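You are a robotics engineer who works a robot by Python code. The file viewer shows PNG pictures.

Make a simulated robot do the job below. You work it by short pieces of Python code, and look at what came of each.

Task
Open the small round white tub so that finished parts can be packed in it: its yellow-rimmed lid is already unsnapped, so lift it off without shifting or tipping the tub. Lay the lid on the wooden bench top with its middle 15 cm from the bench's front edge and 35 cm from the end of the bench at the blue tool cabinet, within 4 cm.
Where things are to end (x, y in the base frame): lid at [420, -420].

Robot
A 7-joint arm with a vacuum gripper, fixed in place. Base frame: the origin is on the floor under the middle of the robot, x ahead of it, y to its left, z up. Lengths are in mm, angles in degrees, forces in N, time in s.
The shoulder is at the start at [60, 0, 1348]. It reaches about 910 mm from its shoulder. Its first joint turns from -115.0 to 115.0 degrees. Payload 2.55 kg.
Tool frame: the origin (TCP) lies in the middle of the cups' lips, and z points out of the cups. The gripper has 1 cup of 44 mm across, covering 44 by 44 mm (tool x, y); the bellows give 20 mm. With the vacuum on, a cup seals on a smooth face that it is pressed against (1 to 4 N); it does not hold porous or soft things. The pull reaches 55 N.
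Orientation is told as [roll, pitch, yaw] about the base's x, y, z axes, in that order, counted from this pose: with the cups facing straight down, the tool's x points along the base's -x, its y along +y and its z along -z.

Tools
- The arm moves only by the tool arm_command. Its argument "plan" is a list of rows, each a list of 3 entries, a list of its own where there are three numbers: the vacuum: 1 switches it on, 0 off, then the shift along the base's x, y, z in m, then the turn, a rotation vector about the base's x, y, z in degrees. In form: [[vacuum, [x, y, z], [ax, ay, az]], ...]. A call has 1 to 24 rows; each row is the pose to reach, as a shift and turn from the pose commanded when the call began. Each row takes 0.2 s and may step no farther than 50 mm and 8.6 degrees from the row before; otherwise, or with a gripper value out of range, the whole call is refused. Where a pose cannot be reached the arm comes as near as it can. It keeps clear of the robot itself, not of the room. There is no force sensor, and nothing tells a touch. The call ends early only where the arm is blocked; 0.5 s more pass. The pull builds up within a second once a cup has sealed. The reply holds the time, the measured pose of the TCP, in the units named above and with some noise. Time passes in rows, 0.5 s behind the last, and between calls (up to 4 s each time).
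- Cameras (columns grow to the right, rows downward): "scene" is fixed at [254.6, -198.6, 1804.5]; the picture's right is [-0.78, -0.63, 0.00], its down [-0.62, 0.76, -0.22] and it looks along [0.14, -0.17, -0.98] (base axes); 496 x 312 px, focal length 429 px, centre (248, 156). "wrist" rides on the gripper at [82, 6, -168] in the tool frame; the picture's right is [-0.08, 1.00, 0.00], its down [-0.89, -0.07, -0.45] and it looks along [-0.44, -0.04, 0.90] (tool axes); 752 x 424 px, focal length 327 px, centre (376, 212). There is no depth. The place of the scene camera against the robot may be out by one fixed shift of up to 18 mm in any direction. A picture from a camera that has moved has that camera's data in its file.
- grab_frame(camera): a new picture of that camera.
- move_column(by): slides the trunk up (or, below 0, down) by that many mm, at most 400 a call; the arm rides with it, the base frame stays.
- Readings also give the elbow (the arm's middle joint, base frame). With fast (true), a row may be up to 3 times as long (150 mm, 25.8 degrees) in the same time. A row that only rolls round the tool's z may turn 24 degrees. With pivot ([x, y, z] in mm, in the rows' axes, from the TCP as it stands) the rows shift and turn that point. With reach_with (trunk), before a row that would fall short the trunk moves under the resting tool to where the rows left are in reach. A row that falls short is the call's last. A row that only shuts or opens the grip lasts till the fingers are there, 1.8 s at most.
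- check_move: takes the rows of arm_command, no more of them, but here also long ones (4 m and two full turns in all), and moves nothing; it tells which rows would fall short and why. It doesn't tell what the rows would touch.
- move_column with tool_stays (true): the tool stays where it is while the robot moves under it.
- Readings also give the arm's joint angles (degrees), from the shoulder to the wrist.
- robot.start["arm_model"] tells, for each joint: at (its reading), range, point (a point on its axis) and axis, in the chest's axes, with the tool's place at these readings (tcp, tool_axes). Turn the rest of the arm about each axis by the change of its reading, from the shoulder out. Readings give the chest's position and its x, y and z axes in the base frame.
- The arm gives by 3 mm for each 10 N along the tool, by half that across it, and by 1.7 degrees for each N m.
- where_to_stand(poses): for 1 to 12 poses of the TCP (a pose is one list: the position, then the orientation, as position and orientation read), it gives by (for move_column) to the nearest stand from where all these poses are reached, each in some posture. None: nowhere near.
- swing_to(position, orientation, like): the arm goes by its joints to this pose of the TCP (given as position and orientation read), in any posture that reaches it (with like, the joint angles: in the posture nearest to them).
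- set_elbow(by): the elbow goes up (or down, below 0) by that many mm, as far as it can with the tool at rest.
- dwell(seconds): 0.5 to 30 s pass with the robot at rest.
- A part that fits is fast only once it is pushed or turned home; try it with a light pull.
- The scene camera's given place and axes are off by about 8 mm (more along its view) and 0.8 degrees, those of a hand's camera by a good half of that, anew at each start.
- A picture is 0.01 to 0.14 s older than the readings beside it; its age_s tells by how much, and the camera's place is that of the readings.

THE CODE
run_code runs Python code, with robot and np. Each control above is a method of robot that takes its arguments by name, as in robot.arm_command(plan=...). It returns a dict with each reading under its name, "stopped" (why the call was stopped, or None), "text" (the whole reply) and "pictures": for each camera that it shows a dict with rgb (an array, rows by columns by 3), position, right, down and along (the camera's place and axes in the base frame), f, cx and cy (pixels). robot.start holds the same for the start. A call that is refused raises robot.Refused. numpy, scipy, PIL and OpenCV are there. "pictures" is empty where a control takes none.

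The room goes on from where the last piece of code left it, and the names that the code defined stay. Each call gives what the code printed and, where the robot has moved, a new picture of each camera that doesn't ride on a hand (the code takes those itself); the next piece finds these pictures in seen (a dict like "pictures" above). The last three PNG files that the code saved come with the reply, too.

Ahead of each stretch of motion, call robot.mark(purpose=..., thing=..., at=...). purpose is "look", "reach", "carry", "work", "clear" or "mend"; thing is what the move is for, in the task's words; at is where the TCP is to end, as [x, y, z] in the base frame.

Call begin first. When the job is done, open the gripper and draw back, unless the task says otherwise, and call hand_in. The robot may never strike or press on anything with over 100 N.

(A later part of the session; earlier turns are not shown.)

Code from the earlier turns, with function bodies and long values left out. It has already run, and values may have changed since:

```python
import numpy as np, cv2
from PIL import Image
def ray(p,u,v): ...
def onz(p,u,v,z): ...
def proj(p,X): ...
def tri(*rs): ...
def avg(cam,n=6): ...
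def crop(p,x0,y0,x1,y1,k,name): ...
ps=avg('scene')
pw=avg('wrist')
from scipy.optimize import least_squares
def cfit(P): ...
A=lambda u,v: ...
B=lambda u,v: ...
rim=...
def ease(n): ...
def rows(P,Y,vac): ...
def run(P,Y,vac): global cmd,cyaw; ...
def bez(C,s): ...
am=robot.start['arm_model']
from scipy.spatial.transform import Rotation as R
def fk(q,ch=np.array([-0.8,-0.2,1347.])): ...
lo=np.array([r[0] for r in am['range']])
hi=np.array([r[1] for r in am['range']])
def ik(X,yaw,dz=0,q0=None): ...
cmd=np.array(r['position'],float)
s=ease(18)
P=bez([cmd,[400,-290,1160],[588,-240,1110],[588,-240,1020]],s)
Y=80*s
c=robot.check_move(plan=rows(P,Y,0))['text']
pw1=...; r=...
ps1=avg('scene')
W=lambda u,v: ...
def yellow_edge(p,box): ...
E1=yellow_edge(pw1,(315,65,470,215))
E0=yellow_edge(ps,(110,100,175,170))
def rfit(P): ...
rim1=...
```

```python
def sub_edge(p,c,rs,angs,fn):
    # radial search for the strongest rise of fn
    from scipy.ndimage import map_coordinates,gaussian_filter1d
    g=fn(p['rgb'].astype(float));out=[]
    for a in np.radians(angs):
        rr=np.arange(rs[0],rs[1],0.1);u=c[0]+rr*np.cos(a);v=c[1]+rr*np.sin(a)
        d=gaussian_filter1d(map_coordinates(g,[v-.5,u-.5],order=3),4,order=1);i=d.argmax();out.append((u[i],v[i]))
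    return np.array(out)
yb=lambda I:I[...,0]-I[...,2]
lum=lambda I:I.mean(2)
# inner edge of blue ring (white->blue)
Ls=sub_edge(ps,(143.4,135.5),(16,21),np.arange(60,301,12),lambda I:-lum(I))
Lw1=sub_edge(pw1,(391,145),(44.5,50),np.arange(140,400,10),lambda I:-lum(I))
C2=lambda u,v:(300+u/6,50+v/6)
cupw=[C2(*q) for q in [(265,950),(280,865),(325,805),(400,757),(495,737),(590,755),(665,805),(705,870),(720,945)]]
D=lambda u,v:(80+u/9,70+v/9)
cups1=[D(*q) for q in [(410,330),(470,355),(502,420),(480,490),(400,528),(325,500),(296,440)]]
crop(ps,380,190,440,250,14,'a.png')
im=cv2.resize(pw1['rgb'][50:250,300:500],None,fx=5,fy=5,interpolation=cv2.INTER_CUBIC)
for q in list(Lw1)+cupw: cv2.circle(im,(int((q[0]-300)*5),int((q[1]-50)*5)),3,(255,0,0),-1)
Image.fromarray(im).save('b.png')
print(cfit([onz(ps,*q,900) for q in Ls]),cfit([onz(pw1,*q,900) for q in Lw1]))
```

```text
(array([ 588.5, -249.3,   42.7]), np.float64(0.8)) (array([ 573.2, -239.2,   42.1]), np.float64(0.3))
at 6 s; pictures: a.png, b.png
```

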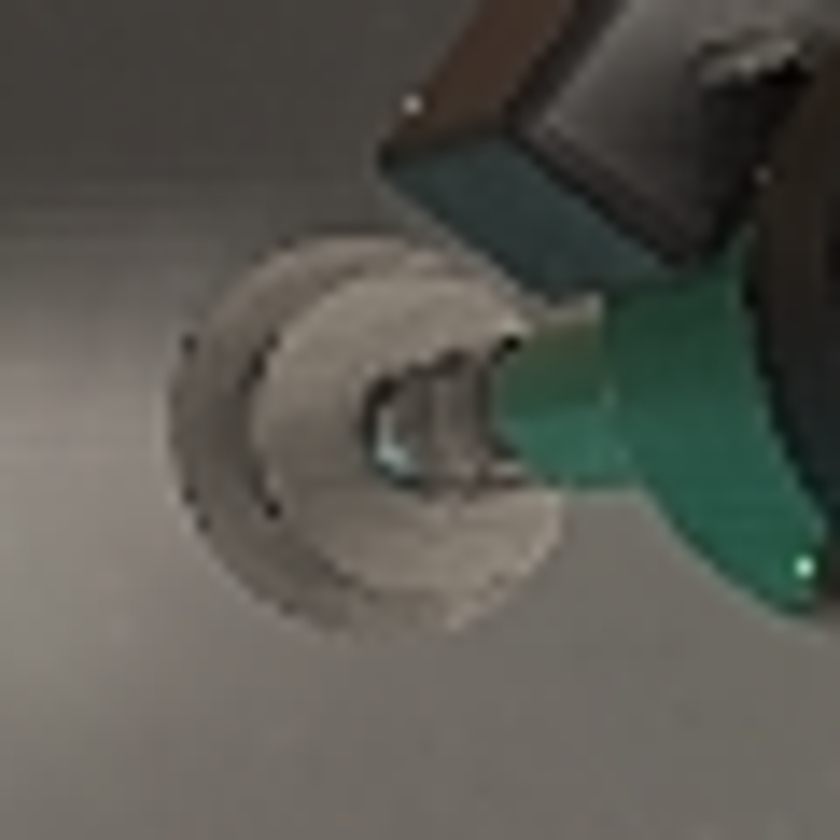

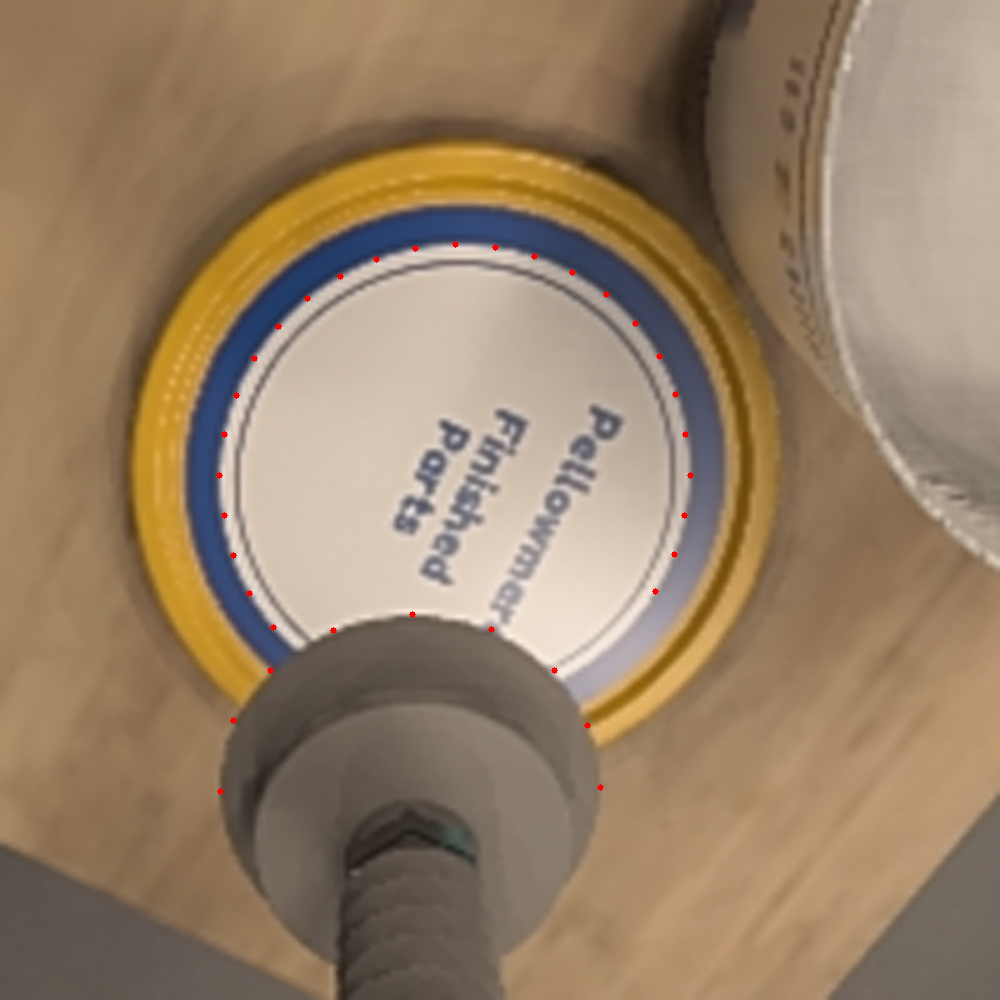

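```python
cups0=[(380+u/14,190+v/14) for u,v in [(370,232),(260,255),(190,330),(168,420),(195,530),(270,605),(380,638),(460,625)]]
tcp0=np.array([83.4,-389.9,1127.8]);tcp1=np.array([588.1,-238.8,1020.7])
def adj(p,x):
    M=np.stack([p['right'],p['down'],p['along']],1)
    M2=M@R.from_rotvec(np.radians(x[3:6])).as_matrix()
    q=dict(p);q['position']=p['position']+M@x[:3];q['right'],q['down'],q['along']=M2.T;return q
rimw0=[B(*q) for q in [(425,688),(500,668),(580,665),(660,680),(730,715),(775,765),(790,820),(770,880),(715,930)]]
pts={'corner':{'s':A(90,920),'w0':B(1190,598),'w1':W(873,568)},
 'k1':{'s':A(1232,692),'w0':B(287,88)},
 'k2':{'s':(326/3,254/3),'w1':W(456,289)},
 'rb1':{'s':(1000/3,75/3),'w0':W(412,797)},'rb2':{'s':(1215/3,56/3),'w0':W(189,697)},
 'led':{'s':(857/3,833/3),'w0':W(879,151)},'es':{'s':(971/3,924/3),'w0':W(879,21)}}
onb=['corner','k1','k2']
names=list(pts)
cams0={'s':ps,'w0':pw,'w1':pw1}
extra=[]  # (cam key, ring pts)
def unpack(x):
    c={k:adj(p,x[:6] if k=='s' else x[6:12]) for k,p in cams0.items()}
    return c,x[12],x[13:17],x[17:21],x[21:].reshape(-1,3)
def circ(p,Q,c,z,rad,sg):
    X=np.array([onz(p,*q,z) for q in Q]);d=np.linalg.norm(X-p['position'],axis=1)
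    return (np.linalg.norm(X[:,:2]-c,axis=1)-rad)/d*p['f']/sg
def res(x):
    c,zb,L,T,X=unpack(x);o=[x[:3]/[10,10,14],x[3:6]/0.7,x[6:9]/3.5,x[9:12]/0.5]
    for n,Xi in zip(names,X):
        for k,uv in pts[n].items():o.append((proj(c[k],Xi)-uv)/(0.6 if k=='s' else 1.0))
        if n in onb:o.append([(Xi[2]-zb)/0.5])
    o+= [circ(c['s'],Ls,L[:2],L[2],L[3],0.8),circ(c['w1'],Lw1,L[:2],L[2],L[3],1.5),[(L[2]-zb-7)/5]]
    for k,Q in extra:o.append(circ(c[k],Q,L[:2],L[2],L[3],1.5))
    o+= [circ(c['s'],[A(*q) for q in rim],T[:2],T[2],T[3],1),circ(c['w0'],rimw0,T[:2],T[2],T[3],1.5),circ(c['w1'],[W(*q) for q in rim1],T[:2],T[2],T[3],2)]
    o+= [circ(c['s'],cups0,tcp0[:2],tcp0[2]+1,22,1.2),circ(c['s'],cups1,tcp1[:2],tcp1[2]+1,22,1.2),circ(c['w1'],cupw,tcp1[:2],tcp1[2]+1,22,2)]
    return np.concatenate(o)
x0=np.r_[np.zeros(12),895,577,-240,900,42,472,-280,1000,55,np.concatenate([tri(*[ray(cams0[k],*uv) for k,uv in pts[n].items()])[0] for n in names])]
def solve(x0):
    f=least_squares(res,x0,loss='soft_l1');sd=np.sqrt(np.diag(np.linalg.inv(f.jac.T@f.jac)))
    print('cost',f.cost,'\nscene',f.x[:6].round(2),'\nwrist',f.x[6:12].round(2),'\nbench',f.x[12].round(1),sd[12].round(1),'\nlid',f.x[13:17].round(1),sd[13:17].round(1),'\nrim',f.x[17:21].round(1),sd[17:21].round(1),'\ncorner',f.x[21:24].round(1));return f.x
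xs=solve(x0)
c,zb,L,T,X=unpack(xs)
co=X[0];e1=onz(c['s'],1400/3,490/3,zb);e2=onz(c['s'],272/3,10/3,zb)
u=(e1-co)/np.linalg.norm(e1-co);v=(e2-co)/np.linalg.norm(e2-co);print(u,v,co+350*u+150*v)
print('lid outer',rfit([onz(c['w1'],*q,L[2]) for q in E1]))
# gripper body radius if it were at a given height above the lips
for h in (100,110,120,130):print(h,cfit([onz(c['w1'],*W(*q),tcp1[2]+h) for q in [(585,845),(640,790),(710,762),(790,752),(870,762),(950,798),(998,845)]]))
```

```text
cost 7.327335031031279 
scene [ 3.7  -3.37 -6.17 -0.89 -0.03 -0.17] 
wrist [-4.27  3.46 -6.38  0.18  0.06 -0.02] 
bench 898.8 3.3 
lid [ 576.9 -240.9  906.7   42.2] [0.8 0.8 3.2 0.4] 
rim [ 475.3 -281.9 1007.6   54.6] [0.8 0.7 2.5 0.4] 
corner [562.9 -72.  898.7]
[-7.07654061e-01 -7.06559074e-01  6.76425335e-05] [ 7.08274148e-01 -7.05937474e-01  1.16597978e-04] [ 421.44783423 -425.22895195  898.76102813]
lid outer [ 577.3 -243.3   56.3]
100 (array([ 599.5, -182. ,   42. ]), np.float64(0.7))
110 (array([ 595.7, -200.6,   36.4]), np.float64(0.6))
120 (array([ 591.9, -219.2,   30.8]), np.float64(0.5))
130 (array([ 588.2, -237.8,   25.1]), np.float64(0.4))
at 6 s; pictures: none, as the robot has not moved
```

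```python
robot.mark(purpose='reach',thing='yellow-rimmed lid',at=[577,-242,900])
P=[[586,-240.3,1010],[582,-241,988],[578.5,-241.7,962],[577,-242,938],[577,-242,921],[577,-242,911],[577,-242,904],[577,-242,900]]
r2=run(P,[80]*8,[0]*6+[1,1])
pw2=avg('wrist');ps2=avg('scene')
crop(pw2,0,0,752,424,2,'w.png');crop(ps2,80,70,230,190,8,'b.png')
```

```text
clock: 7.9
position: [576.6, -241.8, 909.3]
orientation: [-0.2, 0.0, 80.2]
joint angles: [25.0, 87.5, 4.4, 39.7, -0.1, 48.2, -105.1]
elbow: [341.2, -134.2, 1366.0]
joints allow a turn about the tool's z of: [270.0, -60.0]
trunk travel left (down, up): [-950.0, 40.0]
chest position: [-3.3, 1.4, 1398.6]
chest axes: [[1.0, 0.0, 0.0022], [0.0, 1.0, -0.0015], [-0.0022, 0.0015, 1.0]]
at 8 s; pictures: scene, w.png, b.png
```

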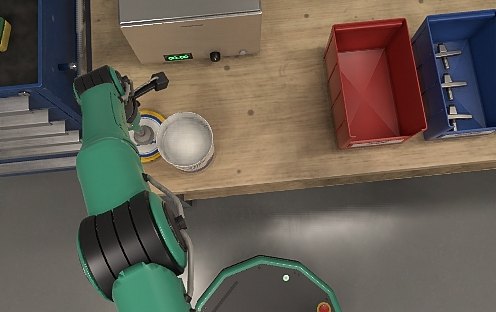

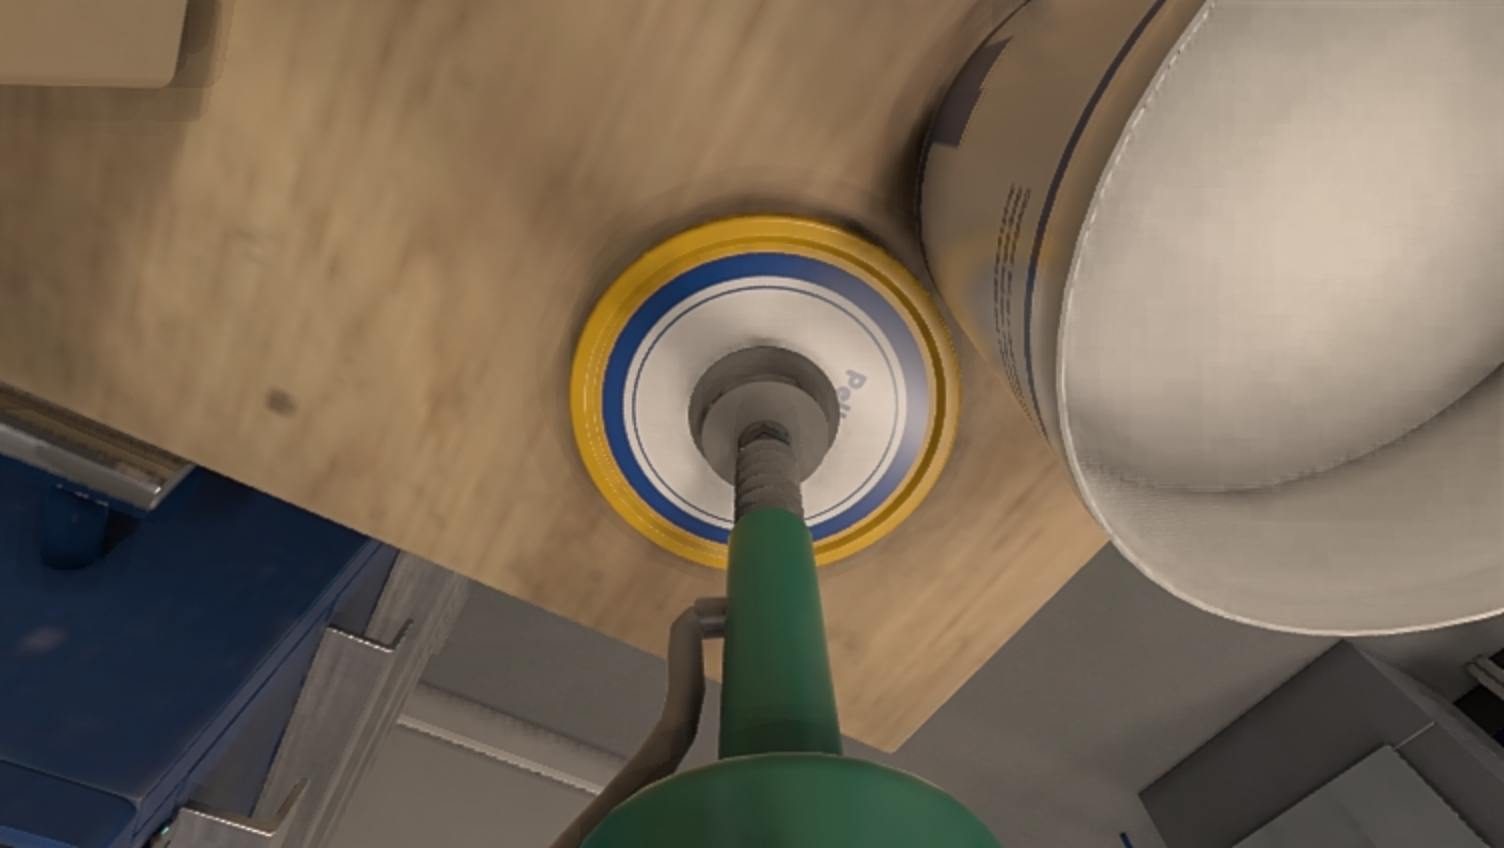

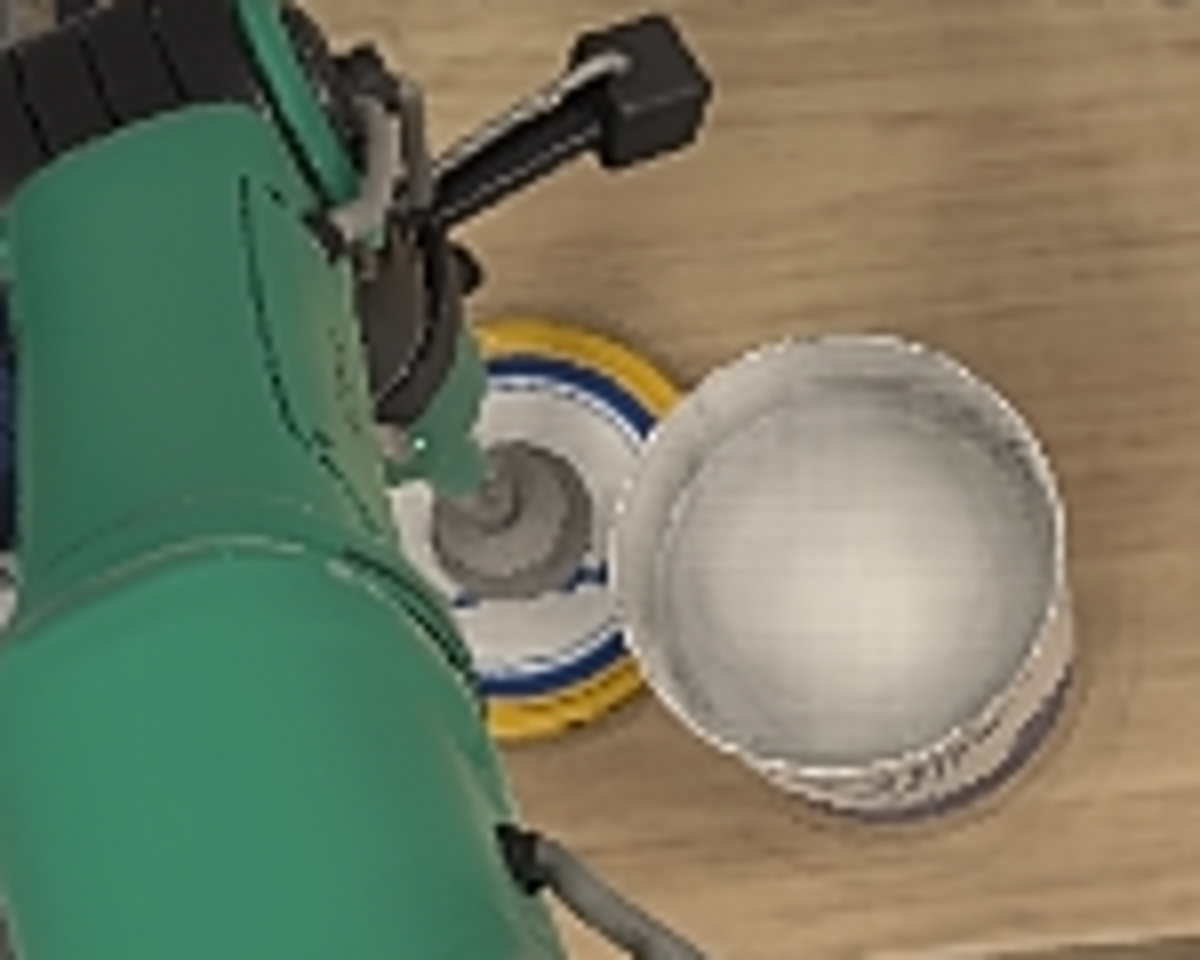

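```python
P=[[577,-242,906],[577.5,-241.8,912],[581,-240.3,919],[588,-237.5,932],[593,-235.5,953],[595,-235,980],[595,-235,1007],[594,-235.5,1026],[593,-236,1035]]
c=robot.check_move(plan=rows(P,[80]*len(P),1))['text'];print(c)
if 'every row is in reach' in c:
    robot.mark(purpose='carry',thing='yellow-rimmed lid',at=[420,-422,909])
    r3=run(P,[80]*len(P),1)
    pw3=avg('wrist',3);crop(pw3,0,0,752,424,2,'w.png')
```

```text
every row is in reach
clock: 10.2
position: [591.4, -235.8, 1037.8]
orientation: [0.0, 0.0, 80.1]
joint angles: [23.9, 67.8, 5.9, 52.2, 0.1, 54.2, -104.0]
elbow: [340.9, -125.6, 1467.3]
joints allow a turn about the tool's z of: [270.0, -60.0]
trunk travel left (down, up): [-950.0, 40.0]
chest position: [-0.7, 2.2, 1397.5]
chest axes: [[1.0, 0.0, 0.0012], [0.0, 1.0, -0.0012], [-0.0012, 0.0012, 1.0]]
at 10 s; pictures: scene, w.png
```

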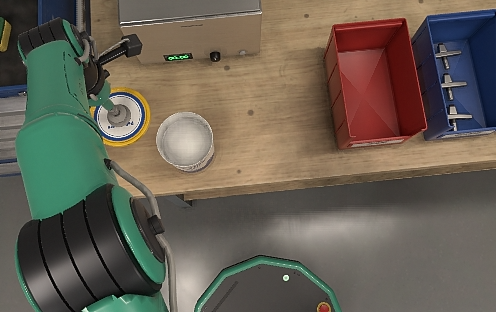

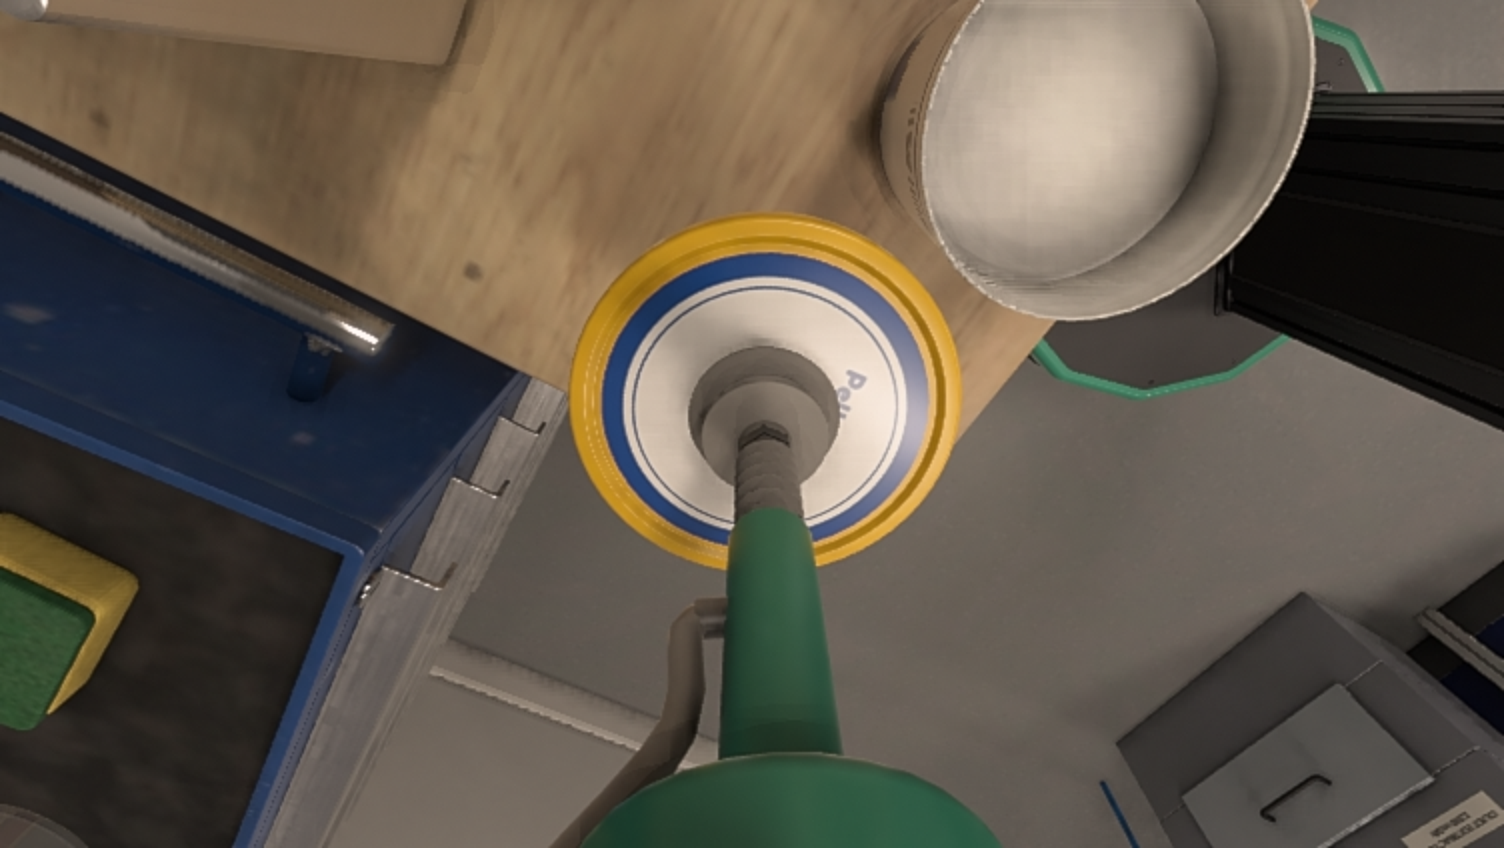

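```python
P=[[588,-242,1038],[575,-257,1044],[555,-279,1050],[530,-306,1054],[503,-335,1055],[477,-363,1053],[454,-388,1047],[436,-407,1035],[425,-418,1016],[421,-422,991],[420,-422,964],[420,-422,941],[420,-422,925],[420,-422,915],[420,-422,910],[420,-422,907.5]]
print([(round(float(np.hypot(p[0]-475,p[1]+282))-112),p[2]-11-1010) for p in P])
c=robot.check_move(plan=rows(P,[80]*len(P),1))['text'];print(c)
if 'every row is in reach' in c:
    robot.mark(purpose='carry',thing='yellow-rimmed lid',at=[420,-422,908])
    r4=run(P,[80]*len(P),1)
    pw4=avg('wrist',3);crop(pw4,0,0,752,424,2,'w.png')
```

```text
[(8, 17), (-9, 23), (-32, 29), (-52, 33), (-52, 34), (-31, 32), (-4, 26), (19, 14), (33, -5), (38, -30), (38, -57), (38, -80), (38, -96), (38, -106), (38, -111), (38, -113.5)]
every row is in reach
clock: 14.4
position: [420.9, -421.7, 909.6]
orientation: [0.1, 0.2, 79.9]
joint angles: [49.4, 81.2, 9.1, 45.8, -0.3, 43.9, -129.2]
elbow: [264.0, -236.2, 1384.1]
joints allow a turn about the tool's z of: [300.0, -40.0]
trunk travel left (down, up): [-950.0, 40.0]
chest position: [-0.3, 2.2, 1397.5]
chest axes: [[1.0, 0.0, 0.001], [0.0, 1.0, -0.0011], [-0.001, 0.0011, 1.0]]
at 14 s; pictures: scene, w.png
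```

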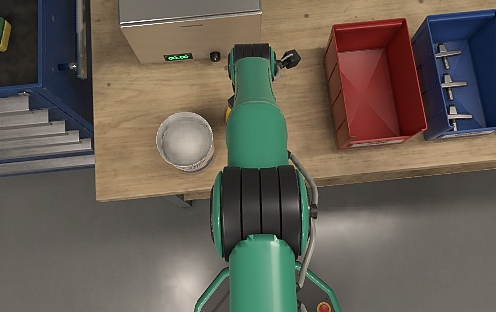

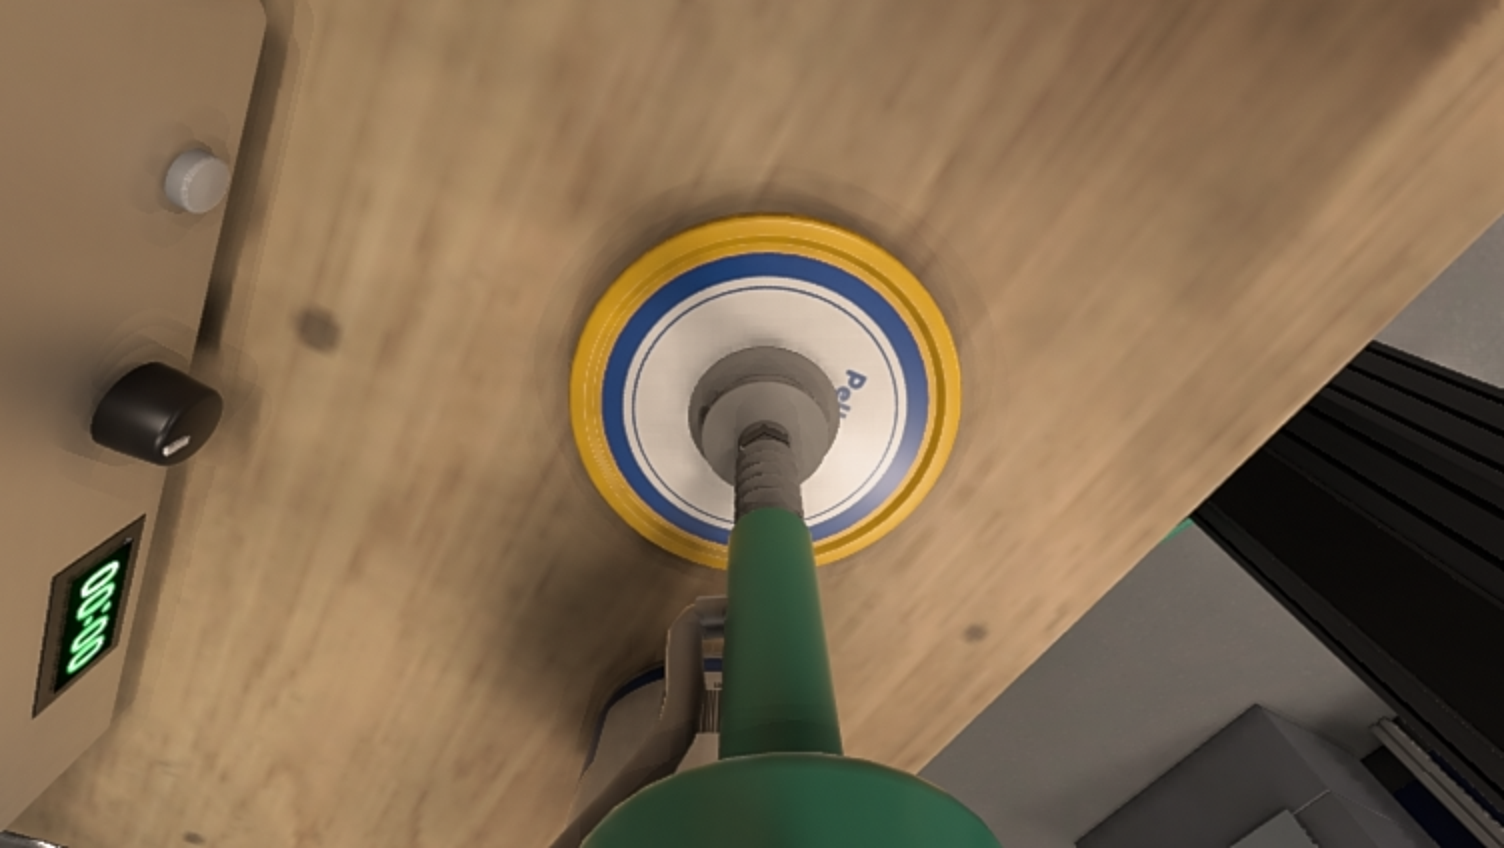

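```python
P=[[420,-422,908.5],[420,-422,909.5],[420,-422,910],[420,-422,915],[420,-422,930],[418,-422,958],[411,-420,993],[399,-417,1028],[386,-413,1056],[376,-410,1073],[372,-409,1080]]
c=robot.check_move(plan=rows(P,[80]*len(P),0))['text'];print(c)
if 'every row is in reach' in c:
    robot.mark(purpose='clear',thing='yellow-rimmed lid',at=P[-1])
    r5=run(P,[80]*len(P),0)
    pw5=avg('wrist');ps5=avg('scene');crop(pw5,0,0,752,424,2,'w.png');crop(ps5,0,0,496,312,3,'s.png')
    cw=adj(pw5,xs[6:12])
    u0,v0=proj(cw,[420,-421,909]).astype(int)
    E=yellow_edge(pw5,(u0-75,max(v0-75,0),u0+75,v0+75))
    Lc=rfit([onz(cw,*q,909) for q in E]);print('lid',Lc)
    d=np.r_[Lc[:2],zb]-co;print('from end',d@u,'from front',d@v)
    a=cv2.cvtColor(ps['rgb'],cv2.COLOR_RGB2GRAY);b=cv2.cvtColor(ps5['rgb'],cv2.COLOR_RGB2GRAY)
    m=cv2.matchTemplate(b[102:182,160:222],a[108:176,166:216],cv2.TM_CCOEFF_NORMED);print('tub shift px',np.array(cv2.minMaxLoc(m)[3])-6,m.max())
```

```text
every row is in reach
clock: 17.8
position: [372.7, -405.6, 1079.3]
orientation: [0.2, 0.1, 79.9]
joint angles: [52.3, 45.0, 15.7, 74.9, -0.3, 44.3, -132.2]
elbow: [218.1, -209.6, 1553.2]
joints allow a turn about the tool's z of: [300.0, -40.0]
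trunk travel left (down, up): [-950.0, 40.0]
chest position: [1.1, -0.4, 1399.4]
chest axes: [[1.0, 0.0, -0.0006], [0.0, 1.0, 0.0006], [0.0006, -0.0006, 1.0]]
lid [ 422.9 -422.1   58.4]
from end 346.3975992624237 from front 147.97039904489512
tub shift px [0 0] 0.91443354
at 18 s; pictures: scene, w.png, s.png
```

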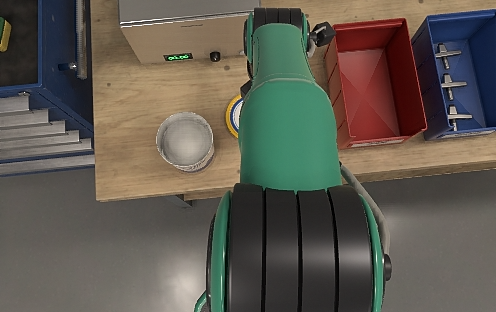

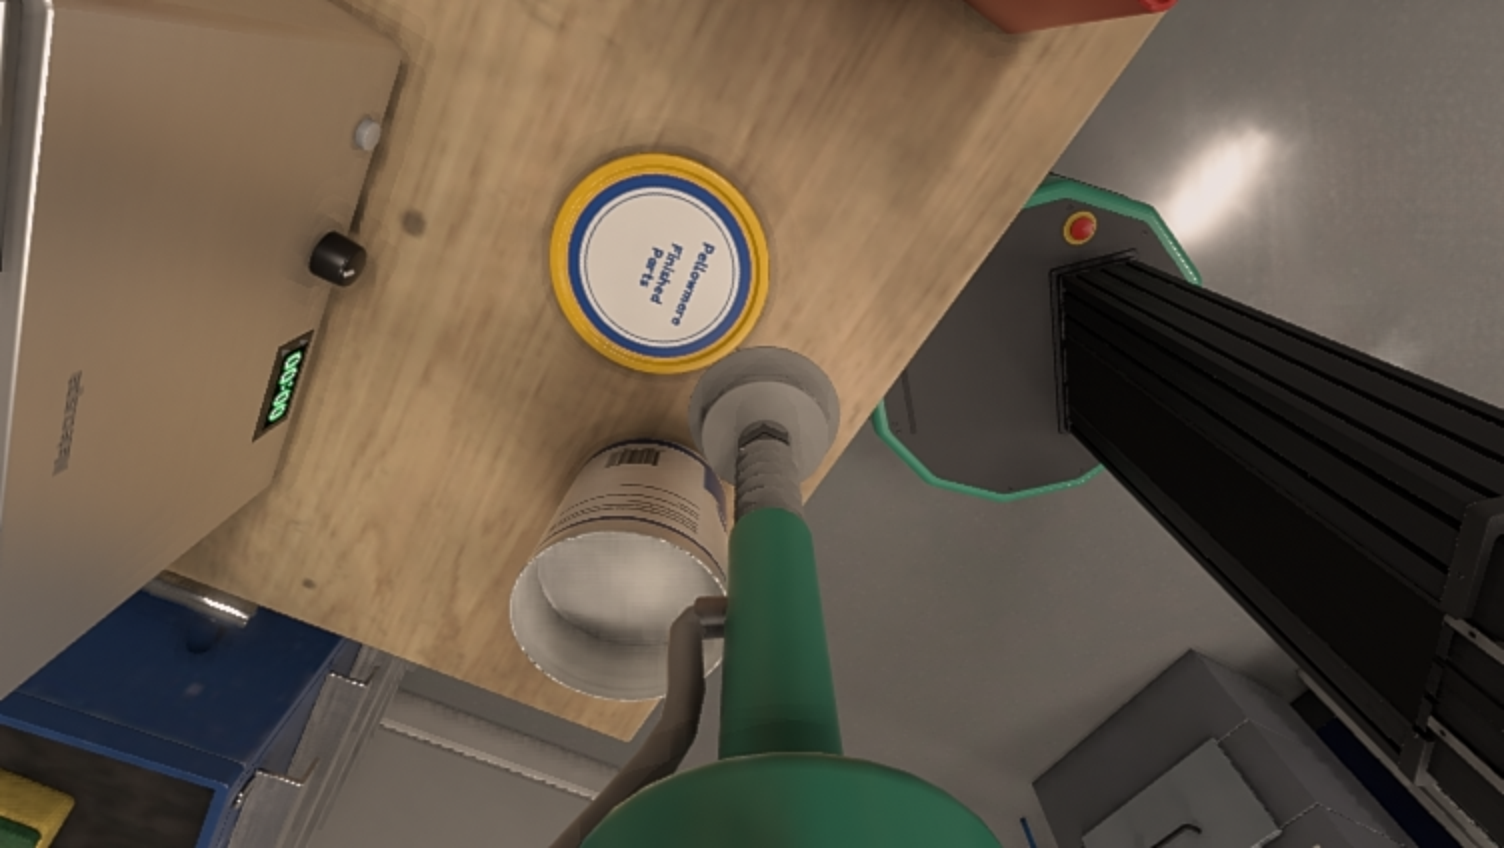

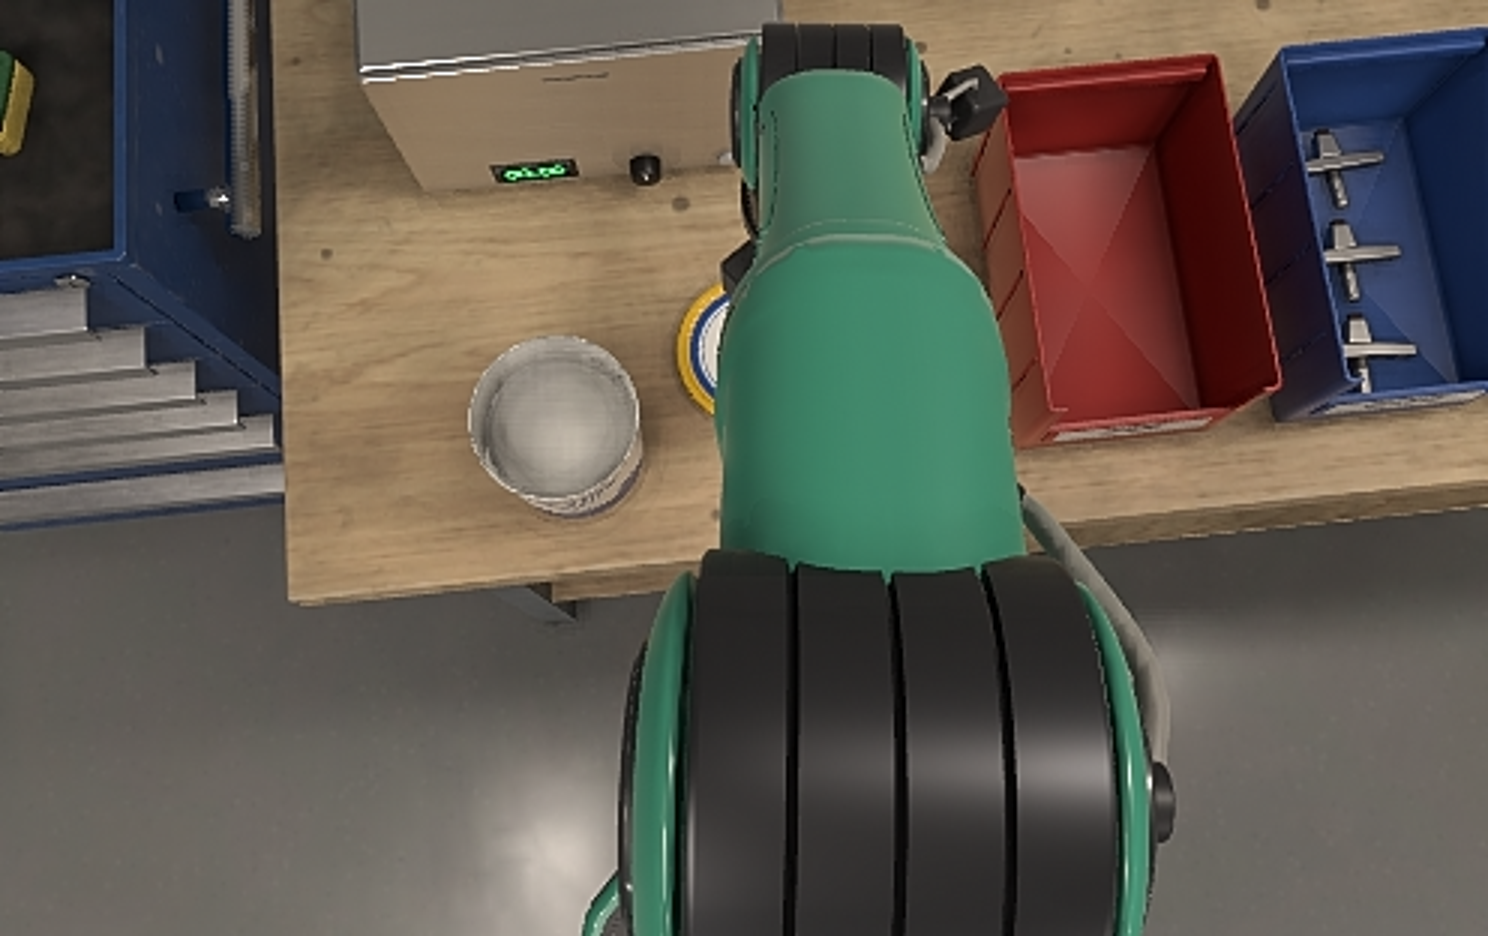

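Request:
hand_in()

```text
Handed in.
```

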